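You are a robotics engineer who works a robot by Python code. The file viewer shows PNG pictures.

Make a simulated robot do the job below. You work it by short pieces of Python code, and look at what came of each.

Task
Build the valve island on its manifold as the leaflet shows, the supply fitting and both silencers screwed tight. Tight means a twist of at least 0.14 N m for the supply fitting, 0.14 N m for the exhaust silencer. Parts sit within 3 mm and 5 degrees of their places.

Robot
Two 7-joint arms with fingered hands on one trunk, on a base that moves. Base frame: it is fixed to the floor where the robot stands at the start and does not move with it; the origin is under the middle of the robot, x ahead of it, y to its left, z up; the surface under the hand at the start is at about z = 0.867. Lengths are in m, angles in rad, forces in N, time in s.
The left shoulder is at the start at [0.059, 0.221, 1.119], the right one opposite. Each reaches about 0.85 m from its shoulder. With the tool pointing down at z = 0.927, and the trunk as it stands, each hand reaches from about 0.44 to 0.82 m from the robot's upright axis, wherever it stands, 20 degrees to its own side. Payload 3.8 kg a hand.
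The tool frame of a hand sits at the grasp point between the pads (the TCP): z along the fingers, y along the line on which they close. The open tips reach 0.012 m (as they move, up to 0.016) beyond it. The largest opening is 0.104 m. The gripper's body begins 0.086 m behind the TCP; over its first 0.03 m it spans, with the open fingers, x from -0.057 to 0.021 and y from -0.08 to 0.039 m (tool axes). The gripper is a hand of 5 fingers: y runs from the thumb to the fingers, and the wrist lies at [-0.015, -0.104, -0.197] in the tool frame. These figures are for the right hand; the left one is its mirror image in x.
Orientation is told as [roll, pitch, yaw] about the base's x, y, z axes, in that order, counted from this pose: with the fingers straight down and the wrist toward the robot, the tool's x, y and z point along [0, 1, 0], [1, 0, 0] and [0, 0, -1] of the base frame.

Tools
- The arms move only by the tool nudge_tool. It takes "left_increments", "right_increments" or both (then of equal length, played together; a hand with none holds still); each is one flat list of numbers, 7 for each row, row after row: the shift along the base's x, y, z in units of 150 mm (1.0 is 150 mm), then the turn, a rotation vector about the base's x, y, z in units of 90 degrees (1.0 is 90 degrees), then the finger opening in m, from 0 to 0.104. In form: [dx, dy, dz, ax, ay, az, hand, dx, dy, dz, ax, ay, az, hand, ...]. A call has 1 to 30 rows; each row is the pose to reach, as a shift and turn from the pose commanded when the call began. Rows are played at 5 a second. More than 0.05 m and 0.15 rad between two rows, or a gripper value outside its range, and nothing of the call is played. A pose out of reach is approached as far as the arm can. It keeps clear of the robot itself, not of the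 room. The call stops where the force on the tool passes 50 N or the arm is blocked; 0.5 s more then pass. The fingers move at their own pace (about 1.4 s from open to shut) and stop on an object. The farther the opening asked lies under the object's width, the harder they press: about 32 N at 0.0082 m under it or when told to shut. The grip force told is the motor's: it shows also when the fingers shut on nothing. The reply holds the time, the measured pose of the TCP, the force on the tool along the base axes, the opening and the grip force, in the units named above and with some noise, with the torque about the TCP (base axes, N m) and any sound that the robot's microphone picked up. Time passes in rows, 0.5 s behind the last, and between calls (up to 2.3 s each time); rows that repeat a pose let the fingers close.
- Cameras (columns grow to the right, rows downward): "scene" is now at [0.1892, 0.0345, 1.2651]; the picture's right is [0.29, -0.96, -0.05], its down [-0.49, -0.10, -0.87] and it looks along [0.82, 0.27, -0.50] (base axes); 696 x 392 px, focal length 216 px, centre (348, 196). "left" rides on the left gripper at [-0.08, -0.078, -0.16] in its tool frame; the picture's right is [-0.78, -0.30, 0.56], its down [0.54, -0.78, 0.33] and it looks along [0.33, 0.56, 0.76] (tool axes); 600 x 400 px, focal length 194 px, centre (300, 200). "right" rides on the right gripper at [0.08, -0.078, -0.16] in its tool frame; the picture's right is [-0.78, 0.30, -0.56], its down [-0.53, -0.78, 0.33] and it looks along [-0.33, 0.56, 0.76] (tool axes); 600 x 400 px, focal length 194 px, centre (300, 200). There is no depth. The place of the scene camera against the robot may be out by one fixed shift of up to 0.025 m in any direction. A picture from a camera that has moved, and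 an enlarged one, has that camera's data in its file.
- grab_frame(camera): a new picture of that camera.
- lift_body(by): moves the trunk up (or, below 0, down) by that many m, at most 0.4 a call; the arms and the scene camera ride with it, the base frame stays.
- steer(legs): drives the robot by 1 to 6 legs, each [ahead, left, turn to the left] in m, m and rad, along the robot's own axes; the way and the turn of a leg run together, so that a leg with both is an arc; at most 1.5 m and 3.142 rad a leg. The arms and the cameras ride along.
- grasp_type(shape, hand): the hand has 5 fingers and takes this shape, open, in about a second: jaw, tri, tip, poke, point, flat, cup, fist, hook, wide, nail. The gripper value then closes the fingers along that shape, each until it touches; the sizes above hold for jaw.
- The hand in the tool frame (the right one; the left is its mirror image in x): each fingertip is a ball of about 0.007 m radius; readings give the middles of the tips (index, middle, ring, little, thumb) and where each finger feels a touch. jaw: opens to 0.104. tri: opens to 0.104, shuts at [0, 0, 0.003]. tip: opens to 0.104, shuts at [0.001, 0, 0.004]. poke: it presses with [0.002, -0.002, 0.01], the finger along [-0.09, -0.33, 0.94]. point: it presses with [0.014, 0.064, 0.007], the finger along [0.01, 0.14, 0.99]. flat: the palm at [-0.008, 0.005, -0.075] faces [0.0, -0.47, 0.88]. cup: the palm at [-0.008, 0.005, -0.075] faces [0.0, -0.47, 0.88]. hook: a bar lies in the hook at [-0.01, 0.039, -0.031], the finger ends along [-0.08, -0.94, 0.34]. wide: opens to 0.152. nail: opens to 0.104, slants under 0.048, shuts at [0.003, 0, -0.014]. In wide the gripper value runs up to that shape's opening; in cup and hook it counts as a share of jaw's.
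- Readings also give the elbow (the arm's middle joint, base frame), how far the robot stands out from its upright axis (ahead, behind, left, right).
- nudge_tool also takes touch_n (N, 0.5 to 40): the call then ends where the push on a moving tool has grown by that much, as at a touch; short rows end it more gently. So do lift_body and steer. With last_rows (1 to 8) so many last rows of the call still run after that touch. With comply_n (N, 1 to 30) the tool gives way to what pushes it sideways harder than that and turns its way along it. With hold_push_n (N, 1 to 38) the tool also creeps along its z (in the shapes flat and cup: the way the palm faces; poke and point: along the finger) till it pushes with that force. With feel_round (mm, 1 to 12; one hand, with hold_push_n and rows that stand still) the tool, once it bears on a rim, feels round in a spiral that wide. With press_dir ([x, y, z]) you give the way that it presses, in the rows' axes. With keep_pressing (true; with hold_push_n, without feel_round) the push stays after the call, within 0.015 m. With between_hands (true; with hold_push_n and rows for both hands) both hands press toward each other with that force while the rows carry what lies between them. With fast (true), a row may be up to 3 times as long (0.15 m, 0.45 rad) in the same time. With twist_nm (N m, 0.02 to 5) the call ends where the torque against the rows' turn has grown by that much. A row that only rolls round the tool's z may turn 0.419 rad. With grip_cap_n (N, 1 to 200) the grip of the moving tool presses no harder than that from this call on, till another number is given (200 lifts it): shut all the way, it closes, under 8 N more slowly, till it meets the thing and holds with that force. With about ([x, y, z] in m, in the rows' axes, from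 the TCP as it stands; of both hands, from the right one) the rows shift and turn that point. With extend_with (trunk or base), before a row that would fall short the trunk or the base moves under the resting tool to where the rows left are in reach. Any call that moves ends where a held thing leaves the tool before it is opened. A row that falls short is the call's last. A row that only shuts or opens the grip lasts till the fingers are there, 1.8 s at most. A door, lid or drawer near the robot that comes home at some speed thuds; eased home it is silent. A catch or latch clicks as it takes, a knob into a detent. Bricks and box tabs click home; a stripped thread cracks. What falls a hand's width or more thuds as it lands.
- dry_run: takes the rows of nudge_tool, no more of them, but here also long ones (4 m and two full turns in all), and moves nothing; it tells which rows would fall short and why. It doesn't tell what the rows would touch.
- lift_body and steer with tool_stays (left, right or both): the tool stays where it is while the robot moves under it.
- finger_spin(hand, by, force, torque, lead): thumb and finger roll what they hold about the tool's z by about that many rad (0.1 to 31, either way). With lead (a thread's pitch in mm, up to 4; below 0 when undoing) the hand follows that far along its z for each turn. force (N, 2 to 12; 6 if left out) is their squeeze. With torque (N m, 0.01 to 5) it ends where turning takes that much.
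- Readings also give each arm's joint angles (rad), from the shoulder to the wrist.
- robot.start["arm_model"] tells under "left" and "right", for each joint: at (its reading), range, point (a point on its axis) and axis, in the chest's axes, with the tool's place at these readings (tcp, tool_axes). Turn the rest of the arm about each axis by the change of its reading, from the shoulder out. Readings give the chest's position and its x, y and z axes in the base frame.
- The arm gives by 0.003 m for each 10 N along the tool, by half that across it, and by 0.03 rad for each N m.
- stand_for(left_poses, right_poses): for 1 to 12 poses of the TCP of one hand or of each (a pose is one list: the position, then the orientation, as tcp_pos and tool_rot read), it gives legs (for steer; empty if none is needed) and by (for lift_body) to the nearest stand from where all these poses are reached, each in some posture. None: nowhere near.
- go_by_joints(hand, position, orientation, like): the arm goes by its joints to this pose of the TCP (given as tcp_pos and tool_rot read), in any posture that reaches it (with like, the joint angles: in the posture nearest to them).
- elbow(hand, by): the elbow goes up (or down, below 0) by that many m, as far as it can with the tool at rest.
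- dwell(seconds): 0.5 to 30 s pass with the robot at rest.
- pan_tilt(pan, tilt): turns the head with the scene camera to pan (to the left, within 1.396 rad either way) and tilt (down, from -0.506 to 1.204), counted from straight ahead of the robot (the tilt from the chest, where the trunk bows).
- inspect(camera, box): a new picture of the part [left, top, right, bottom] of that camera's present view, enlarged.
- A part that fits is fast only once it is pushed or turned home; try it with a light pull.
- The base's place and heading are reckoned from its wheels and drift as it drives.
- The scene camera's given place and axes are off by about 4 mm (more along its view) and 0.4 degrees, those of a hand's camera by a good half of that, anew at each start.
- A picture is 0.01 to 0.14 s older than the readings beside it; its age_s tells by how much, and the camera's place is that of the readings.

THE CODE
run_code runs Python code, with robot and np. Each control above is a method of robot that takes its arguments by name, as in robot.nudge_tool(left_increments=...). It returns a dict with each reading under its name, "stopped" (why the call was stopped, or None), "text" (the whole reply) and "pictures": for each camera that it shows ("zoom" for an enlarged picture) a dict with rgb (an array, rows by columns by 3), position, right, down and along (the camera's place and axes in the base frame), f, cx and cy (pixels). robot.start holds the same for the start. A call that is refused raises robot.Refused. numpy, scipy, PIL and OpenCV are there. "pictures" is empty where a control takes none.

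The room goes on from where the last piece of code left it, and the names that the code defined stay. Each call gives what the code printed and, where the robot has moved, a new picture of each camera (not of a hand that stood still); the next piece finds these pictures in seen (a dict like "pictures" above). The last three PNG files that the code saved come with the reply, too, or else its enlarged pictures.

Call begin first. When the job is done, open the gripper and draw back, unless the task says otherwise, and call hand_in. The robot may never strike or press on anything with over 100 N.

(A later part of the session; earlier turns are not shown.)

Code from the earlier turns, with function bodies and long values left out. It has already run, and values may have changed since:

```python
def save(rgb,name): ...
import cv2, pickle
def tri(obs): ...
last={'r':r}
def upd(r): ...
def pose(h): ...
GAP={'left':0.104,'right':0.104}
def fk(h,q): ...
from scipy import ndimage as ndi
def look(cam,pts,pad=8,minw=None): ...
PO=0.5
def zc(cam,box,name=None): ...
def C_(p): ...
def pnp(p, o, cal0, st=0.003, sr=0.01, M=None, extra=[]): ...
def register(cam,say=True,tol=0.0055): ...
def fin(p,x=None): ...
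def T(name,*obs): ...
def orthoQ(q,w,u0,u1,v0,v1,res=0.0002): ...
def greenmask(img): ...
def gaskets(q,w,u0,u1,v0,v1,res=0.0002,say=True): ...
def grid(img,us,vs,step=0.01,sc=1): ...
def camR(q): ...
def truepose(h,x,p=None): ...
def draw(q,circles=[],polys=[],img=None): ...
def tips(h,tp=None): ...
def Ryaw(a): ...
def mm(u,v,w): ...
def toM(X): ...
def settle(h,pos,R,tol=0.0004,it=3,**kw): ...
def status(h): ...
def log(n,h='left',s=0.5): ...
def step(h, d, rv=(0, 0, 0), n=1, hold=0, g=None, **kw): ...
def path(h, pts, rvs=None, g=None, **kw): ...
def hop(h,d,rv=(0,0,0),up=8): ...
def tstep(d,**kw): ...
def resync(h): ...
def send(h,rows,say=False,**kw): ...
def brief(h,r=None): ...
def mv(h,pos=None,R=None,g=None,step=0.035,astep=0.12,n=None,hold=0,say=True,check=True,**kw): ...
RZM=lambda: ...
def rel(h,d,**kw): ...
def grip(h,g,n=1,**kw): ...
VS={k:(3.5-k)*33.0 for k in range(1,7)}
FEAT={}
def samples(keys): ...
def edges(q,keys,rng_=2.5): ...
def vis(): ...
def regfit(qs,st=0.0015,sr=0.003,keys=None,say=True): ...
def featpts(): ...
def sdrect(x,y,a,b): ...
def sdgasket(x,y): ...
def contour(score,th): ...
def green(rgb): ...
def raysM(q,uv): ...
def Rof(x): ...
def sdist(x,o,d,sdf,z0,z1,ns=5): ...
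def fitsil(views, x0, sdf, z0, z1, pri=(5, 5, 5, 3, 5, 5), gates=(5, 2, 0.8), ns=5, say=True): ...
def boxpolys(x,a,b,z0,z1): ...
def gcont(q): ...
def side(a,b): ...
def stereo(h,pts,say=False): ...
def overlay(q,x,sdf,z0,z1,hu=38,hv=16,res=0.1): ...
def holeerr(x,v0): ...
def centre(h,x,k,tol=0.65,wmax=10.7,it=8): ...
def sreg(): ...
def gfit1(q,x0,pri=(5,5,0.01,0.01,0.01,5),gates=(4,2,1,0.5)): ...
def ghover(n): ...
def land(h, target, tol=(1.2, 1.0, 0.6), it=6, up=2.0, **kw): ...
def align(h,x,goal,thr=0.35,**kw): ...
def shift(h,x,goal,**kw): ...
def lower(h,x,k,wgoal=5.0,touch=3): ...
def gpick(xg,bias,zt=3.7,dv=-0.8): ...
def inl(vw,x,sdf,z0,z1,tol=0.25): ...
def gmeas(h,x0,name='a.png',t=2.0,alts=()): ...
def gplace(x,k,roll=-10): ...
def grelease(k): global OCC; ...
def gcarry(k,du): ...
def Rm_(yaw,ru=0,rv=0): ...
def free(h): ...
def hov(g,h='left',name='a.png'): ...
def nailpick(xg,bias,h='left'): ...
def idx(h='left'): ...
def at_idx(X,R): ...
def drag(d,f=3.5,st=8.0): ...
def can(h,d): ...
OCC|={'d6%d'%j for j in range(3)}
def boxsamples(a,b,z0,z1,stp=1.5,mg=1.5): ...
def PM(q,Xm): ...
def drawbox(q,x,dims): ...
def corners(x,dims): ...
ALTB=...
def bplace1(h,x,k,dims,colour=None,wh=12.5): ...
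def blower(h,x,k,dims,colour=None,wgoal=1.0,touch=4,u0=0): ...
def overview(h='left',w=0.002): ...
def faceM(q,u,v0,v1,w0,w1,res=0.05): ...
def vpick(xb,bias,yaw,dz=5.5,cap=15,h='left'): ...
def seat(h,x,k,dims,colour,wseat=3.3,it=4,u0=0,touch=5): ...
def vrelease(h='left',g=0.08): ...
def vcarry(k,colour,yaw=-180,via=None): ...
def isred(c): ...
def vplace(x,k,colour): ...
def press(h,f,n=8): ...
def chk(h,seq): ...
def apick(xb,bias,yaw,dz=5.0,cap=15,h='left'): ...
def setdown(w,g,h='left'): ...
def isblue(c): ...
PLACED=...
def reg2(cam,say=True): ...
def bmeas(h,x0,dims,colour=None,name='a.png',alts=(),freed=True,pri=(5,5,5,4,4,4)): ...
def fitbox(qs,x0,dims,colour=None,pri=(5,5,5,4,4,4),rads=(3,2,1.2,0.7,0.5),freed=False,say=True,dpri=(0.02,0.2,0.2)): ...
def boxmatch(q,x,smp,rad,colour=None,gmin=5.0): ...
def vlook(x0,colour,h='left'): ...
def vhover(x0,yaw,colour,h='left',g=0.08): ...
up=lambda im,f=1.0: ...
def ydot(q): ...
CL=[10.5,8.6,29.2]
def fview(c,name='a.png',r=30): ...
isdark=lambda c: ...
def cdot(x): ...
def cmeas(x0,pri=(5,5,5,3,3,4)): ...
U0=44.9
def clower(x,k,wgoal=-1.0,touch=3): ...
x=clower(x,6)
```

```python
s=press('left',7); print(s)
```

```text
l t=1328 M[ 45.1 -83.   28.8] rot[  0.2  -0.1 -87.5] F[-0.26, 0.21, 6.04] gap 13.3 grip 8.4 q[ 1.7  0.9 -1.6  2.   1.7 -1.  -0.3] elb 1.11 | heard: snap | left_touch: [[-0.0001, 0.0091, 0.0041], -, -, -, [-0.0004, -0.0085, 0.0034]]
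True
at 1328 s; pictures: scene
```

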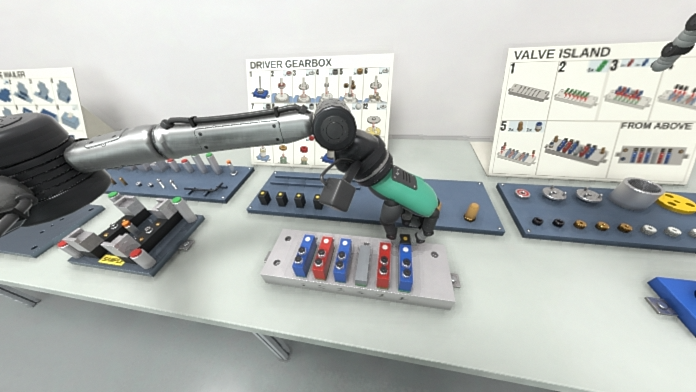

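```python
a,b,tp=stereo('left',[mm(45,-82.5+s*40,w) for s in (-1,1) for w in (10,60)])
im=faceM(b,45,-82.5-45,-82.5+45,10,60,res=0.1)
for s in (-1,0,1):
    vc=-82.5+33*s; p=lambda v,w:(int((-82.5+45-v)/0.1),int((60-w)/0.1))
    cv2.rectangle(im,p(vc+9,30),p(vc-9,10),(255,255,0),1)
save(im,'a.png'); print([np.round(toM(t),1) for t in tips('left',tp)], np.round(toM(tp[0]),1))
```

```text
[array([ 45.5, -95.8,  22.9]), array([ 44.7, -69.1,  24.8])] [ 45.2 -82.9  27.4]
at 1334 s; pictures: scene, a.png
```

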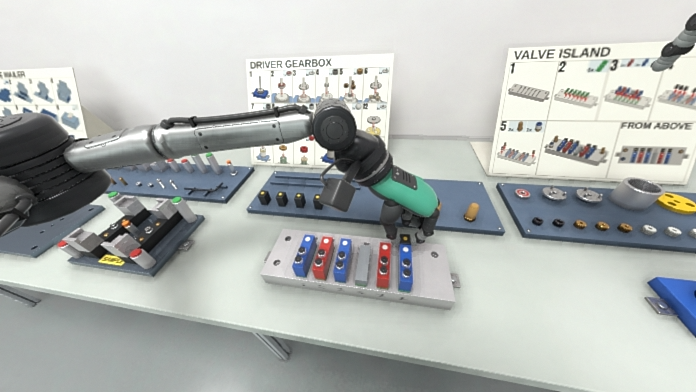

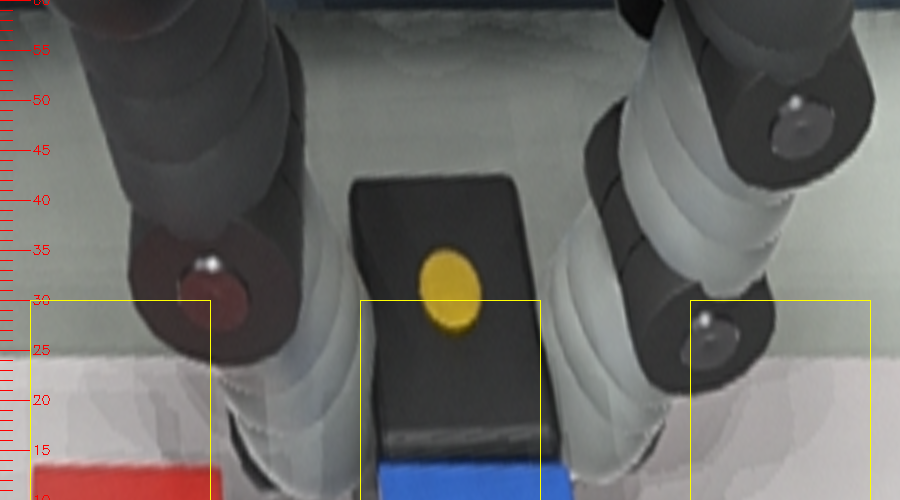

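```python
grip('left',0.027,n=2); assert free('left')
rel('left',(0,0,16),step=0.004,say=False); rel('left',(0,0,20),step=0.01,say=False)
PLACED.append(([U0,VS[6],0.4,0,0,0],CL,isdark)); print([f[0] for f in FEAT][:40] if isinstance(FEAT,list) else list(FEAT)[:60])
OCC.add('s6')
def chover(v,dz=0.0):
    mv('left',mm(151.7,v,60),R=Ryaw(-90),g=0.027,step=0.025,say=False); mv('left',mm(151.7,v,26),step=0.01,hold=1,say=False)
    upd(robot.dwell(seconds=0.5)); xl=reg2('left',say=False); tp=truepose('left',xl); bias=tp[0]-pose('left')[0]
    a=fin(look('left',corners([151.7,v,-17.6,0,0,0],CL),pad=6),xl); xb,n=fitbox([a],[151.7,v,-17.2,0,0,0],CL,isdark,pri=(3,3,0.2,0.3,0.3,2))
    tgt=mm(xb[0]+0.3,xb[1]-0.3,12.3+dz)-bias; print('   bias',np.round(RZM().T@bias*1000,2))
    mv('left',tgt,step=0.004,touch_n=3,say=False); land('left',tgt,tol=(1.2,1.2,0.6),touch_n=3)
    a,b,tp=fview((151.7,v,5)); print([np.round(toM(t),1) for t in tips('left',tp)])
chover(105)
```

```text
l t=1338 M[ 44.4 -82.1  27.8] rot[  0.1   0.  -87.5] F[0.0, -0.24, 0.47] gap 25.8 grip 0.1 q[ 1.7  0.9 -1.6  2.   1.7 -1.  -0.3] elb 1.11
['s1', 'd10', 'd11', 'd12', 's2', 'd20', 'd21', 'd22', 's3', 'd30', 'd31', 'd32', 's4', 'd40', 'd41', 'd42', 's5', 'd50', 'd51', 'd52', 's6', 'd60', 'd61', 'd62', 'pL', 'pS', 'pR']
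   box [151.62 105.11 -17.65  -0.11   0.21   0.44] n [82] inl 73 med 0.063 
   bias [ 0.7   0.26 -1.61]
   land 4 [0.6 0.  0.3]
   true tcp [153.56 104.99  12.38] read [152.36 106.04  13.72]
[array([153.8,  84.3,   8.4]), array([153.4, 127.7,   9.9])]
at 1355 s; pictures: scene, left, a.png
```

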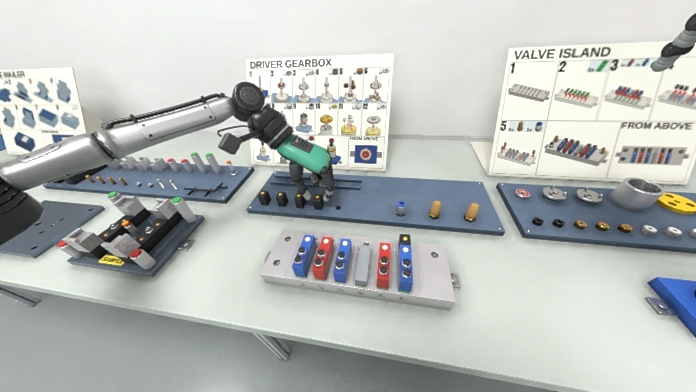

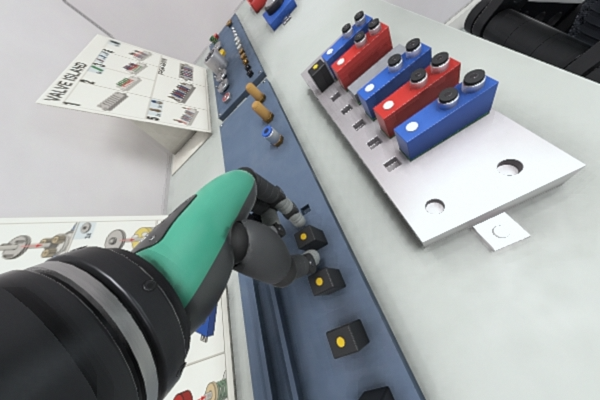

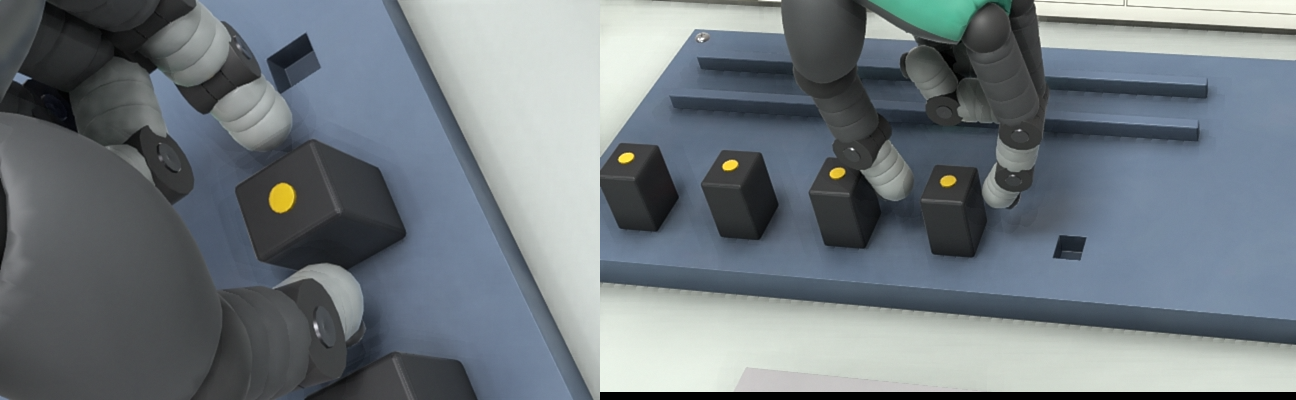

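```python
def cpick(v):
    grip('left',0.0,n=6,grip_cap_n=8)
    rel('left',(0,0,15),step=0.003,touch_n=8,say=False); assert not free('left')
    mv('left',mm(151.7,v,66),step=0.008,hold=1)
def ccarry(k):
    mv('left',mm(75,VS[k]+0.5,66),R=Ryaw(-89),step=0.02,say=False)
    mv('left',mm(50,VS[k]+0.5,56),step=0.008,hold=1)
    return cmeas([49,VS[k],24.5,0,0,0])
cpick(105); x=ccarry(5)
```

```text
l t=1359 M[152.2 106.   13.6] rot[ -0.3   0.3 -89.8] F[0.23, -0.27, 0.03] gap 13.3 grip 8.1 q[ 1.6  1.1 -1.5  1.6  2.1 -1.2 -1. ] elb 1.10 | left_touch: [[-0.0006, 0.0086, 0.0039], -, -, -, [0.0008, -0.0088, 0.0031]]
l t=1362 M[152.8 106.2  66.4] rot[ -0.3   0.2 -89.6] F[0.6, -0.4, 0.1] gap 12.5 grip 8.2 q[ 1.7  1.1 -1.4  1.6  2.1 -1.3 -1. ] elb 1.11 | left_touch: [[-0.0012, 0.0097, 0.0041], -, -, -, [-0.0006, -0.0096, 0.003]]
l t=1366 M[ 50.7 -49.2  57.2] rot[ -0.3   0.  -89.2] F[0.6, 0.5, -0.1] gap 12.5 grip 8.0 q[ 1.7  1.  -1.5  2.   1.9 -1.1 -0.4] elb 1.12 | left_touch: [[-0.0012, 0.009, 0.0047], -, -, -, [-0.0007, -0.0097, 0.0027]]
   box [ 49.61 -49.44  25.19  -0.57  -0.01   0.96] inl 111 from read tcp [ -1.09  -0.24 -32.13]
   dot [ 49.48 -48.95  55.78] [0.05 0.05] model [ 49.6  -49.15  55.08]
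at 1369 s; pictures: scene, left, a.png
```

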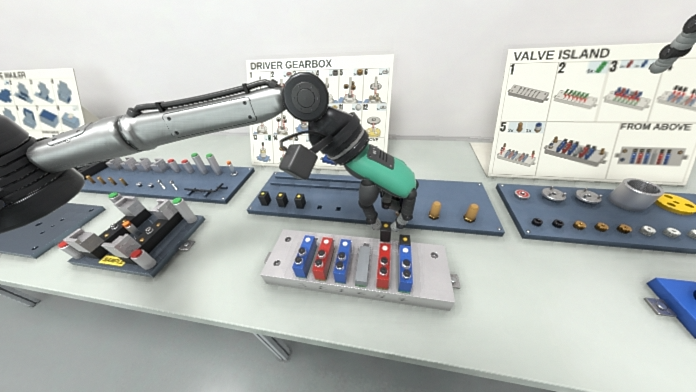

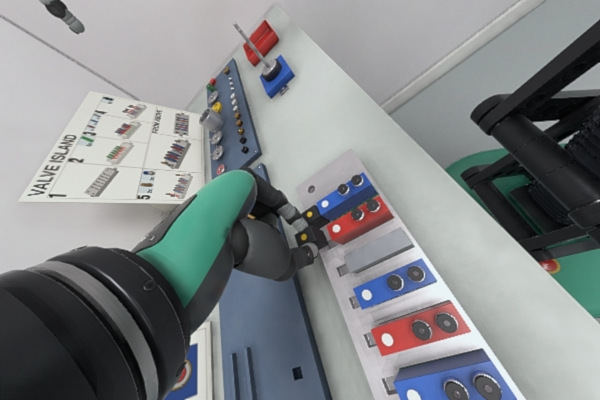

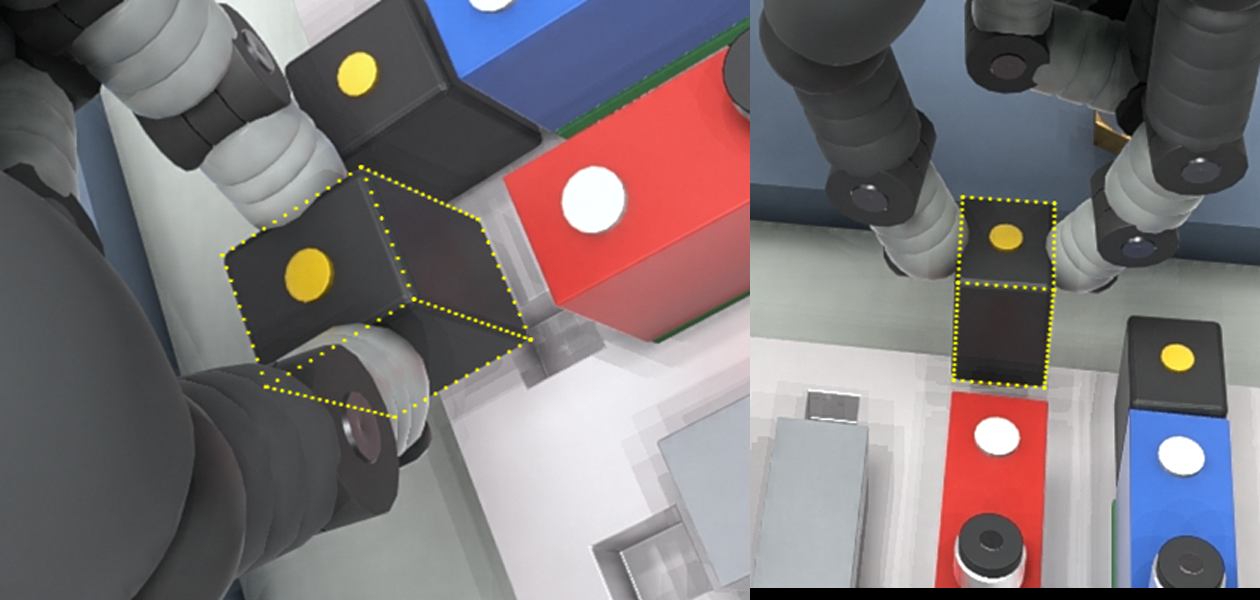

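```python
def cput(x,k):
    shift('left',x,[U0+0.2,VS[k],12],step=0.003,hold=1,say=False)
    x=cmeas([U0,VS[k],12,0,0,0],pri=(5,5,5,1.5,1.5,3))
    return clower(x,k)
x=cput(x,5)
```

```text
box [ 45.26 -49.65  12.99  -0.97   0.45   3.39] inl 85 from read tcp [ -2.78  -0.19 -31.13]
   dot [ 45.43 -49.09  43.46] [0.07 0.07] model [ 45.47 -49.13  42.88]
l t=1380 M[ 49.1 -49.8  38.8] rot[ -0.4   0.  -89.3] F[-0.1, -0.6, 1.1] gap 14.0 grip 8.1 q[ 1.7  1.  -1.5  2.   1.8 -1.  -0.4] elb 1.11 STOPPED: stopped in row 8 (left hand): the force on the tool changed by as much as was asked; the commanded pose now lies on the row's line, as far along as the tool got | left_touch: [[0.0, 0.0105, 0.0038], -, -, -, [-0.0002, -0.0092, 0.0027]]
   box [ 47.62 -48.95   7.81  -0.86  -0.73   0.86] inl 87 from read tcp [ -1.21  -0.9  -31.61]
   dot [ 46.83 -48.23  38.82] [0.07 0.07] model [ 47.24 -48.51  37.7 ]
at 1383 s; pictures: scene, left, a.png
```

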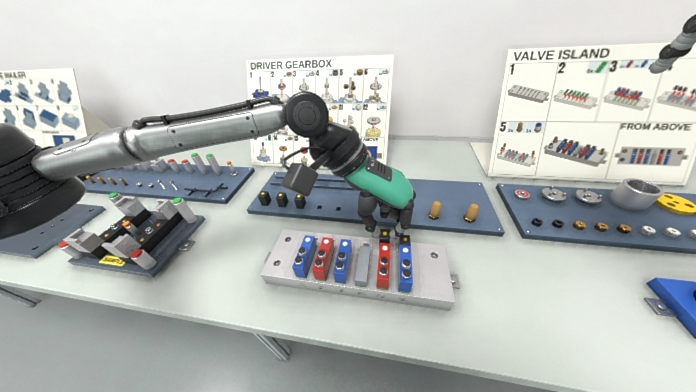

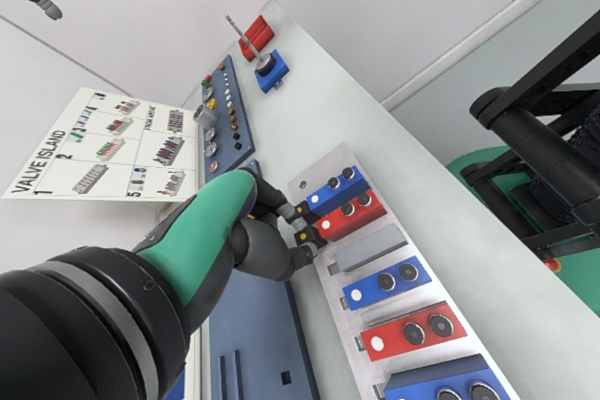

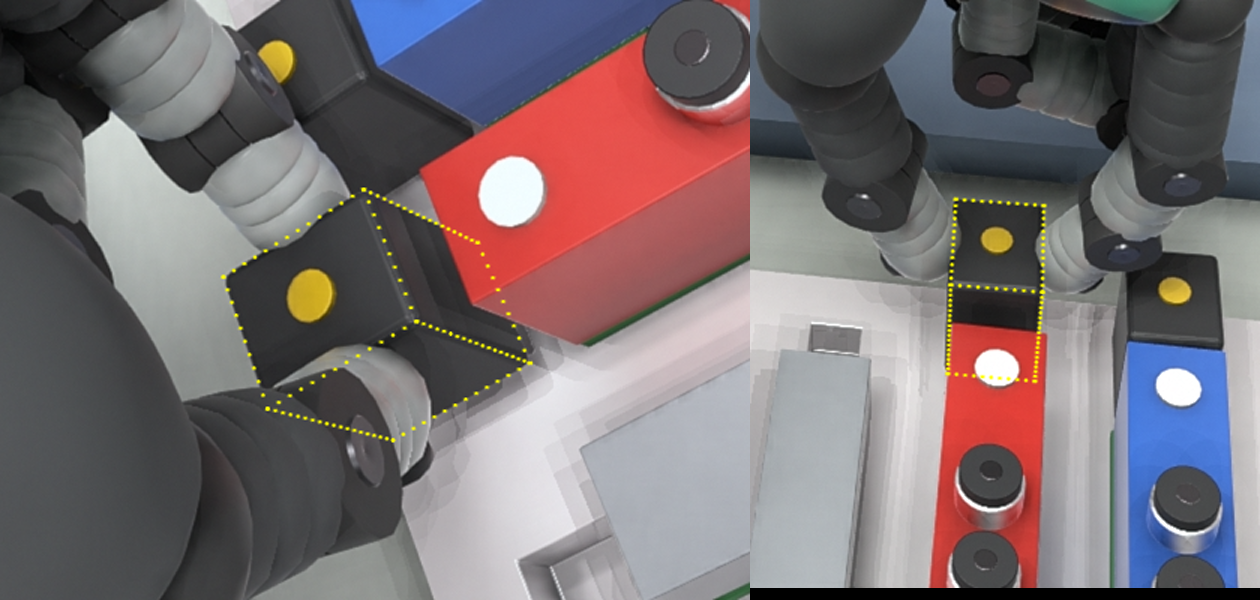

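```python
def cfix(x,k):
    d=cdot(x); x=x.copy(); c=x[:3]+Rof(x)@[0,0,29.9]; x[:2]+=(d[:2]-c[:2]); x[2]=d[2]-30.6
    shift('left',x,[U0,VS[k],x[2]+1.5],n=2,hold=1,say=False)
    return cmeas([U0,VS[k],x[2]+1.5,0,0,0],pri=(5,5,5,1.5,1.5,3))
x=cfix(x,5)
```

```text
dot [ 46.83 -48.23  38.82] [0.07 0.07] model [ 47.24 -48.51  37.7 ]
   box [ 44.57 -47.95   9.95  -0.99  -0.36   0.02] inl 89 from read tcp [ -2.08  -0.18 -30.97]
   dot [ 44.39 -47.74  40.31] [0.01 0.01] model [ 44.39 -47.43  39.85]
at 1389 s; pictures: scene, a.png
```

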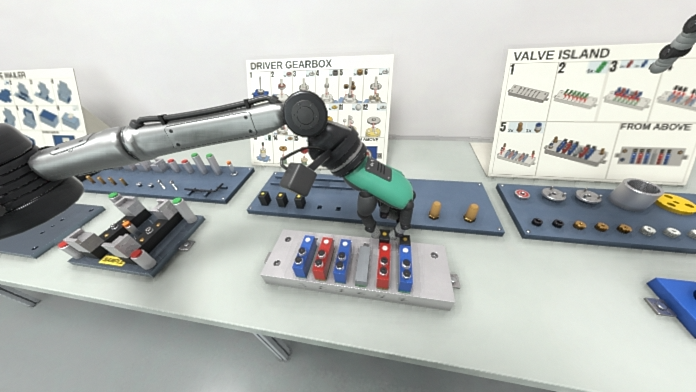

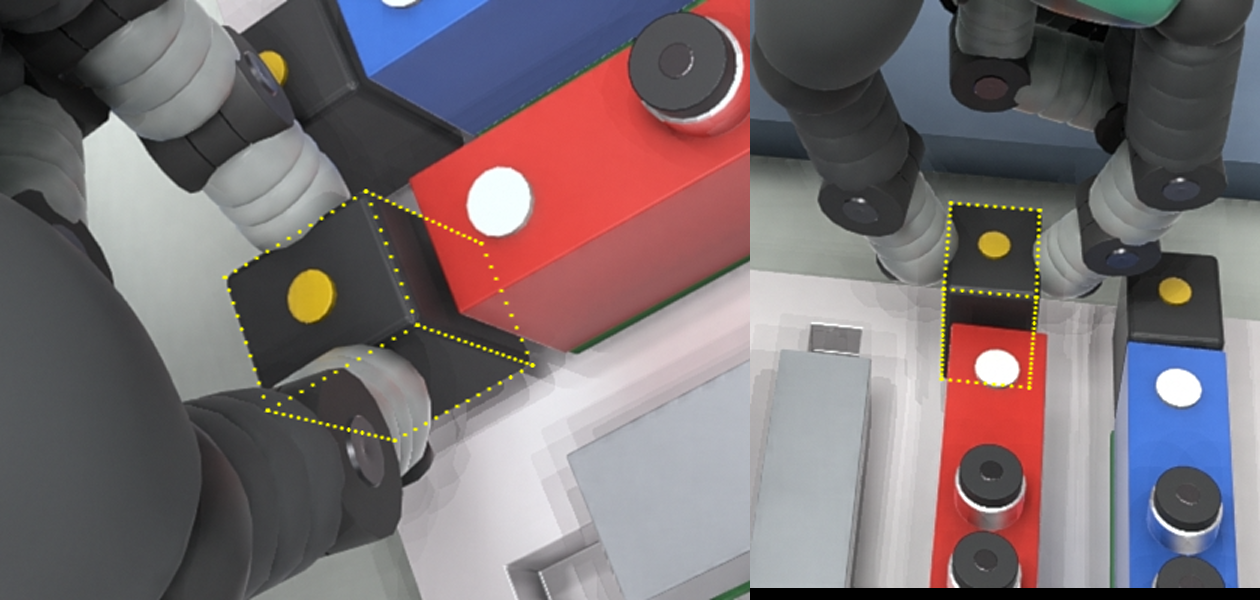

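```python
def cpose(x):
    d=cdot(x); x=x.copy(); c=x[:3]+Rof(x)@[0,0,29.9]; x[:2]+=(d[:2]-c[:2]); x[2]=d[2]-30.6; return x
def calign(x,k,w=10.0,tol=0.5,it=6):
    for i in range(it):
        x=cpose(x)
        if abs(x[0]-U0)<tol and abs(x[1]-VS[k])<tol and x[2]<w+3: break
        d=mm(U0,VS[k],w)-mm(*x[:3])
        send('left',[list((d+[0,0,0.002])/0.15)+[0,0,0,0],list(d/0.15)+[0,0,0,0],list(d/0.15)+[0,0,0,0]])
        x=cmeas([U0,VS[k],w,0,0,0],pri=(5,5,5,1,1,3))
    print('   aligned',i,np.round(x,2)); return x
def cdown(x,k,f=2.5):
    off=toM(pose('left')[0])-x[:3]; press('left',f,n=6)
    x0=np.r_[toM(pose('left')[0])-off,0,0,0]; x0[2]=max(x0[2],0); return cmeas(x0,pri=(5,5,5,1.5,1.5,3))
x=calign(x,5); x=cdown(x,5)
```

```text
dot [ 44.39 -47.74  40.31] [0.01 0.01] model [ 44.39 -47.43  39.85]
   box [ 45.02 -49.61   9.34  -1.55  -0.87  -1.16] inl 79 from read tcp [ -0.79  -0.03 -30.78]
   dot [ 44.23 -48.96  40.31] [0.01 0.01] model [ 44.59 -48.79  39.23]
   dot [ 44.23 -48.96  40.31] [0.01 0.01] model [ 44.59 -48.79  39.23]
   aligned 1 [ 44.66 -49.78   9.71  -1.55  -0.87  -1.16]
l t=1399 M[ 45.7 -48.1  35.6] rot[ -0.3   0.1 -89.3] F[-0.14, -0.09, -0.49] gap 14.0 grip 8.2 q[ 1.7  1.  -1.5  2.1  1.8 -1.  -0.4] elb 1.11 | left_touch: [[0.0002, 0.0102, 0.0037], -, -, -, [0.0009, -0.0075, 0.0027]]
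   box [ 44.62 -47.92   3.86   1.83  -0.54   1.75] inl 73 from read tcp [ -1.08   0.14 -31.86]
   dot [ 44.2  -48.78  34.52] [0.02 0.02] model [ 44.37 -48.88  33.75]
at 1403 s; pictures: scene, left, a.png
```

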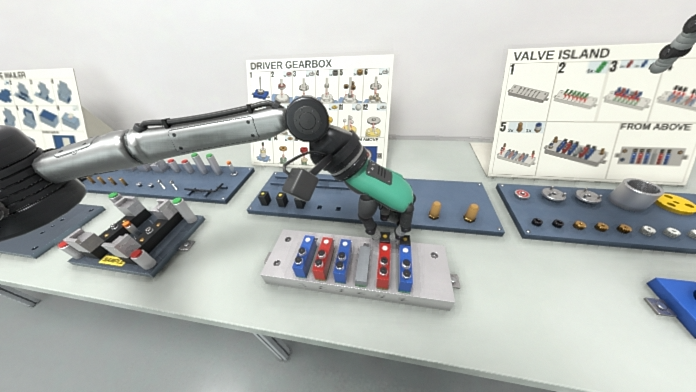

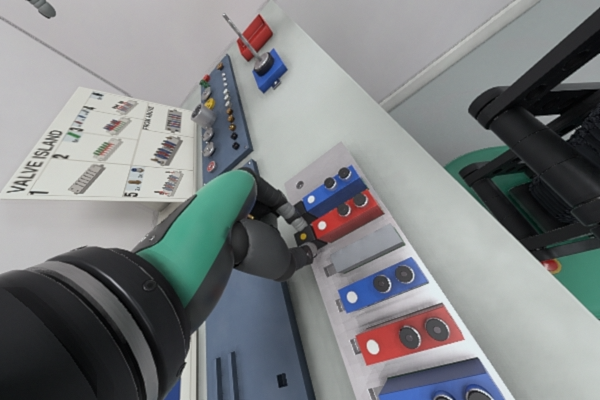

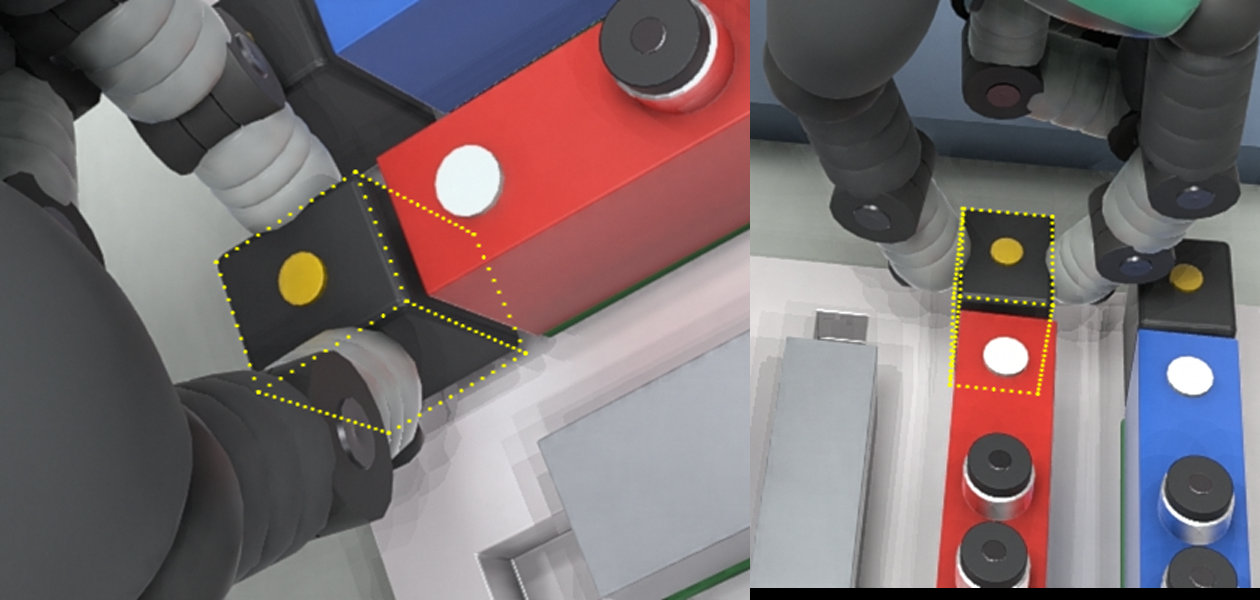

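```python
x=cdown(x,5,f=4)
```

```text
l t=1406 M[ 46.1 -48.3  31.2] rot[ -0.2  -0.1 -89.2] F[0.69, -0.7, 1.57] gap 13.4 grip 8.1 q[ 1.7  1.  -1.5  2.1  1.8 -1.  -0.4] elb 1.11 | heard: snap | left_touch: [[0.0001, 0.0096, 0.004], -, -, -, [-0.0003, -0.008, 0.0033]]
   box [ 45.47 -49.87   0.21  -1.33  -0.71  -0.53] inl 72 from read tcp [ -0.6   -1.56 -31.01]
   dot [ 44.84 -49.44  31.06] [0.02 0.02] model [ 45.11 -49.17  30.1 ]
at 1410 s; pictures: scene, left, a.png
```

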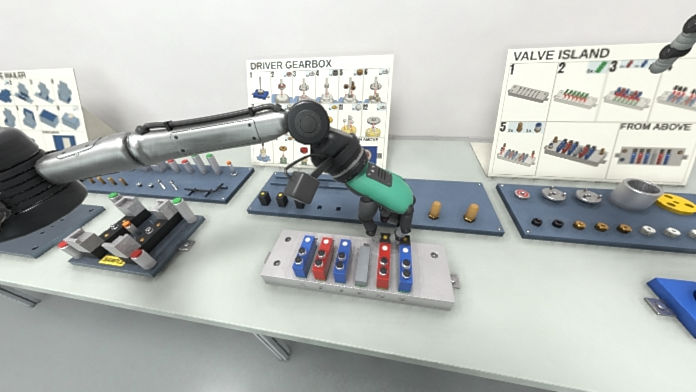

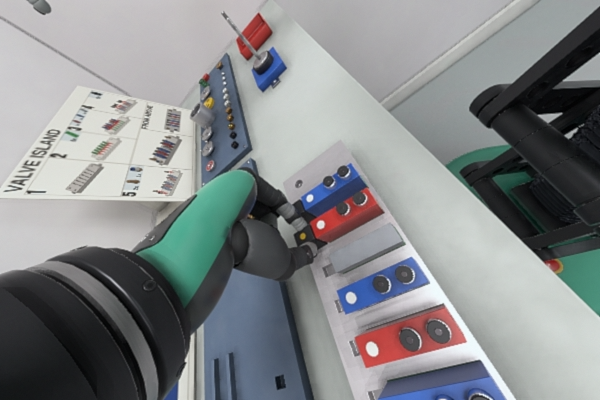

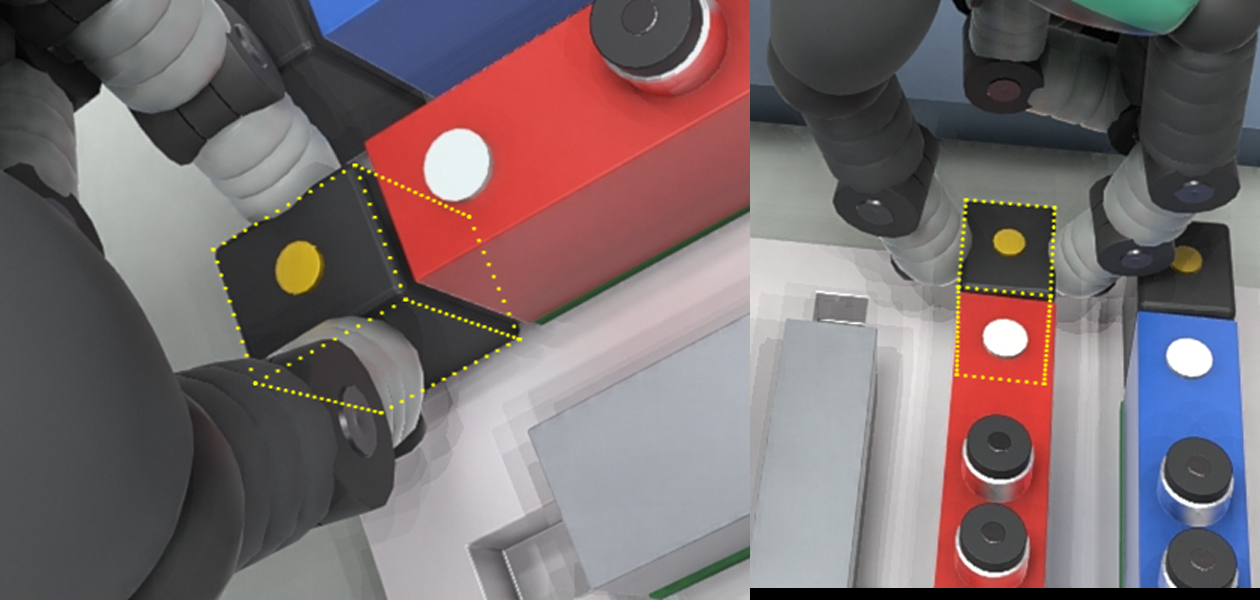

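```python
def crelease(k,side_=0):
    GAP['left']=0.021
    d=RZM()@np.array([0,side_*1.5,1.5])/1000
    send('left',[[0]*6+[0.018]],say=False)
    send('left',[list(d/0.15)+[0,0,0,0.022]]*3,say=True)
    rel('left',(0,0,12),step=0.003,touch_n=4)
    assert free('left')
    GAP['left']=0.027; rel('left',(0,0,25),step=0.01,say=False)
    PLACED.append(([U0,VS[k],0.4,0,0,0],CL,isdark)); OCC.add('s%d'%k)
crelease(5,+1)
chover(150)
```

```text
l t=1415 M[ 44.3 -45.9  32.2] rot[ -0.3  -0.1 -89.2] F[0.39, 3.63, 1.24] gap 20.9 grip 0.0 q[ 1.7  1.  -1.5  2.1  1.8 -1.  -0.4] elb 1.11 | left_touch: [[-0.0002, 0.0264, 0.0023], -, -, -, -]
l t=1416 M[ 46.4 -46.9  42.9] rot[ -0.3   0.  -89.2] F[-0.6, -0.1, -1.0] gap 19.8 grip 0.0 q[ 1.7  1.  -1.5  2.1  1.8 -1.  -0.4] elb 1.11
   box [151.33 149.99 -17.64  -0.28   0.18   0.47] n [78] inl 69 med 0.061 
   bias [ 0.62 -1.22 -1.27]
   land 3 [ 0.2  0.2 -0.6]
   true tcp [152.91 150.86  10.97] read [151.33 151.12  12.62]
[array([152.4, 130. ,   6.8]), array([153.2, 171.7,   8.2])]
at 1430 s; pictures: scene, left, a.png
```

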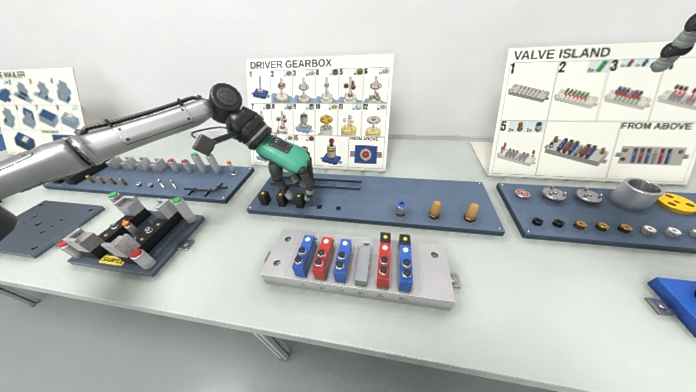

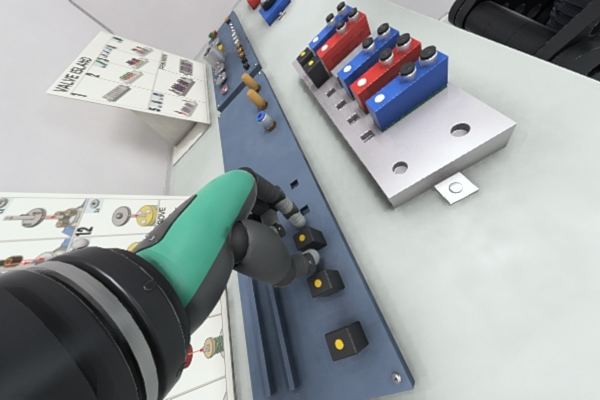

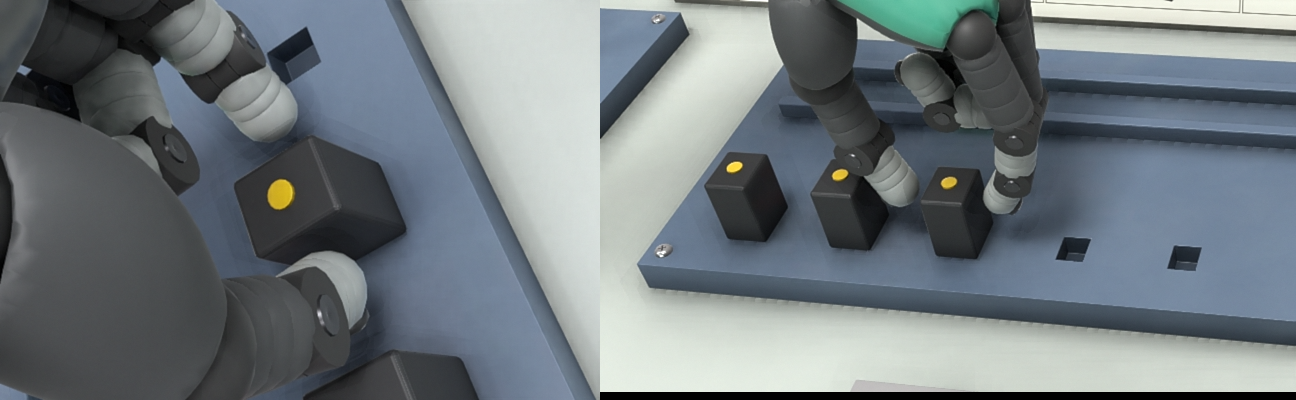

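```python
cpick(150); x=ccarry(3)
shift('left',cpose(x),[U0+0.2,VS[3],11],step=0.003,hold=1,say=False)
x=cmeas([U0,VS[3],11,0,0,0],pri=(5,5,5,1,1,3)); x=calign(x,3); x=cdown(x,3,f=3)
```

```text
l t=1435 M[151.4 151.1  12.6] rot[ -0.1   0.3 -89.7] F[-0.11, -0.18, 0.18] gap 15.0 grip 8.2 q[ 1.6  1.2 -1.4  1.6  2.1 -1.3 -1.1] elb 1.10 | left_touch: [[-0.0006, 0.0105, 0.004], -, -, -, [0.0002, -0.0087, 0.0033]]
l t=1438 M[153.2 149.7  66. ] rot[ -0.1   0.2 -89.7] F[0.4, 0.8, 0.3] gap 15.0 grip 7.9 q[ 1.7  1.2 -1.4  1.6  2.1 -1.4 -1. ] elb 1.11 | left_touch: [[-0.0006, 0.0102, 0.0042], -, -, -, [-0.0002, -0.0073, 0.003]]
l t=1441 M[51.9 18.3 57.1] rot[  0.1   0.1 -88.8] F[0.2, 0.2, -0.2] gap 15.0 grip 7.6 q[ 1.7  1.2 -1.4  2.1  1.9 -1.1 -0.6] elb 1.11 | left_touch: [[-0.0007, 0.0098, 0.0048], -, -, -, [0.0004, -0.0082, 0.0022]]
   box [50.92 18.14 26.64 -0.35  1.14 -0.18] inl 132 from read tcp [ -1.18  -0.03 -30.58]
   dot [51.39 18.24 57.07] [0.09 0.09] model [51.52 18.32 56.53]
   dot [51.39 18.24 57.07] [0.09 0.09] model [51.52 18.32 56.53]
   box [46.62 15.76 11.98  0.05  1.12  3.67] inl 114 from read tcp [ -0.75  -0.89 -30.14]
   dot [47.03 15.81 42.55] [0.06 0.06] model [47.21 15.77 41.87]
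   dot [47.03 15.81 42.55] [0.06 0.06] model [47.21 15.77 41.87]
   box [46.11 17.15  9.61 -0.14  0.83  0.44] inl 107 from read tcp [ -0.82   0.75 -30.11]
   dot [46.35 17.11 40.2 ] [0.08 0.08] model [46.55 17.22 39.5 ]
   dot [46.35 17.11 40.2 ] [0.08 0.08] model [46.55 17.22 39.5 ]
   box [42.6  16.59 10.11 -0.08  4.71  0.58] inl 103 from read tcp [ -1.78  -0.34 -30.11]
   dot [44.42 16.54 40.38] [0.03 0.03] model [45.06 16.66 39.91]
   dot [44.42 16.54 40.38] [0.03 0.03] model [45.06 16.66 39.91]
   box [46.59 16.82 10.23  0.32  0.68  1.83] inl 100 from read tcp [ -0.84   1.29 -30.39]
   dot [46.81 16.51 40.77] [0.03 0.03] model [46.95 16.66 40.13]
   dot [46.81 16.51 40.77] [0.03 0.03] model [46.95 16.66 40.13]
   box [45.82 17.41  9.52 -0.47  0.75  1.22] inl 102 from read tcp [ -0.23   0.8  -30.4 ]
   dot [45.85 17.68 40.3 ] [0.09 0.09] model [46.21 17.67 39.41]
   dot [45.85 17.68 40.3 ] [0.09 0.09] model [46.21 17.67 39.41]
   box [45.69 16.71 10.08 -0.72  0.63 -0.92] inl 103 from read tcp [ -0.57   0.83 -29.74]
   dot [45.84 17.   40.71] [0.04 0.04] model [46.02 17.07 39.98]
   dot [45.84 17.   40.71] [0.04 0.04] model [46.02 17.07 39.98]
   box [44.85 16.75 10.14 -0.29  0.49 -0.39] inl 105 from read tcp [ -0.1    0.9  -30.08]
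   dot [44.95 16.77 40.64] [0.05 0.05] model [45.1  16.9  40.04]
   aligned 5 [44.85 16.75 10.14 -0.29  0.49 -0.39]
l t=1492 M[44.5 16.5 32.7] rot[  0.1   0.1 -88.8] F[0.2, 0.03, -0.4] gap 14.9 grip 8.0 q[ 1.6  1.2 -1.4  2.1  1.9 -1.1 -0.6] elb 1.10 | left_touch: [[0.0005, 0.0093, 0.0041], -, -, -, [-0.0005, -0.0091, 0.003]]
   box [45.42 16.29  2.94 -0.87 -0.04 -2.02] inl 99 from read tcp [  1.01  -0.13 -29.78]
   dot [45.28 16.39 33.49] [0.03 0.03] model [45.41 16.74 32.83]
at 1495 s; pictures: scene, left, a.png
```

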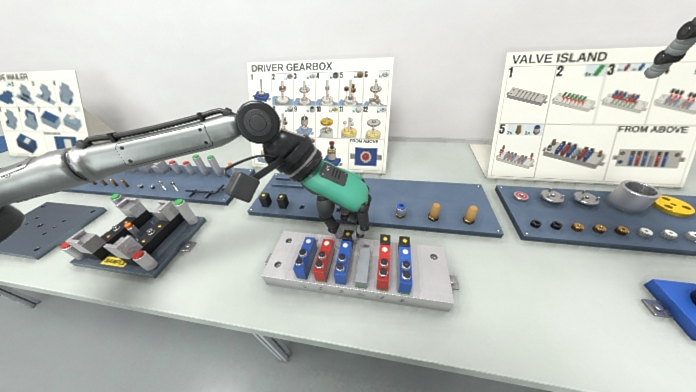

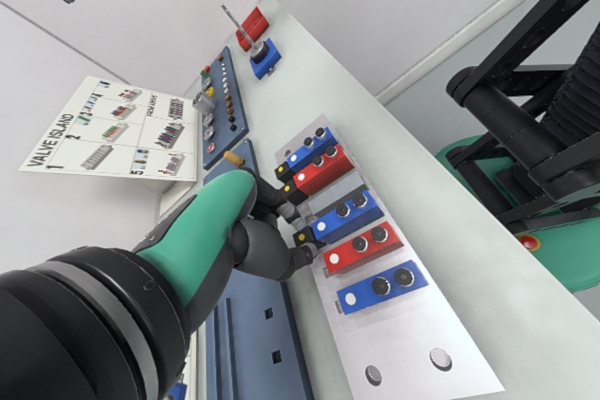

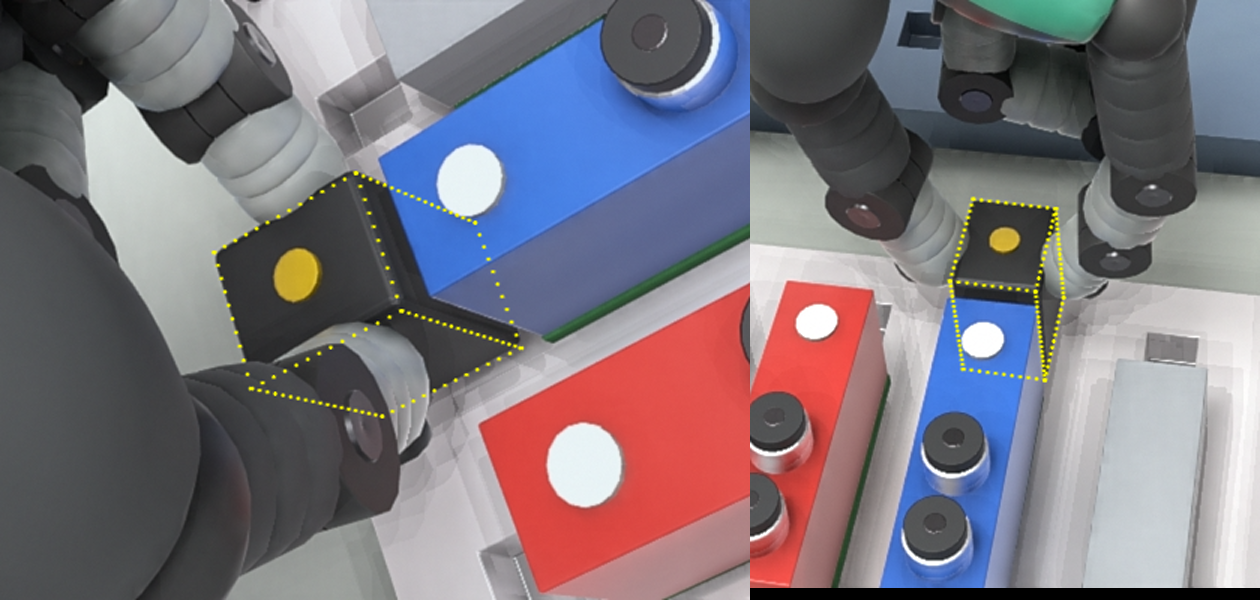

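```python
s=press('left',5,n=8)
if not s: s=press('left',7,n=8)
assert s
x=cmeas([U0,VS[3],0.4,0,0,0],pri=(5,5,5,1,1,3))
crelease(3,0); chover(195,dz=0.3)
```

```text
l t=1499 M[44.4 17.3 29.4] rot[  0.1  -0.1 -88.8] F[0.02, 0.28, 3.23] gap 14.5 grip 7.8 q[ 1.6  1.2 -1.4  2.1  1.9 -1.1 -0.6] elb 1.10 | heard: snap | left_touch: [[0.0004, 0.0087, 0.0038], -, -, -, [-0.0005, -0.0088, 0.0028]]
   box [44.99 16.39  0.52 -0.56 -0.17 -1.43] inl 97 from read tcp [  0.56  -0.93 -28.9 ]
   dot [44.76 16.53 31.11] [0.03 0.03] model [44.91 16.68 30.41]
l t=1507 M[45.4 17.3 28.2] rot[  0.    0.1 -88.8] F[0.34, 0.2, 0.06] gap 21.6 grip 0.1 q[ 1.6  1.2 -1.4  2.1  1.9 -1.1 -0.6] elb 1.10
l t=1508 M[44.1 16.7 41.5] rot[  0.    0.1 -88.8] F[0.0, -0.3, 0.4] gap 21.3 grip 0.0 q[ 1.6  1.2 -1.4  2.1  1.9 -1.1 -0.6] elb 1.10
   box [151.41 194.85 -17.68  -0.31   0.16   0.67] n [82] inl 73 med 0.059 
   bias [ 0.98 -1.23 -1.06]
   land 0 [-0.1 -0.7  0.5]
   true tcp [152.15 193.98  13.42] read [150.74 194.85  14.32]
[array([152.1, 172.9,   8.5]), array([152.4, 215.9,  11.1])]
at 1520 s; pictures: scene, left, a.png
```

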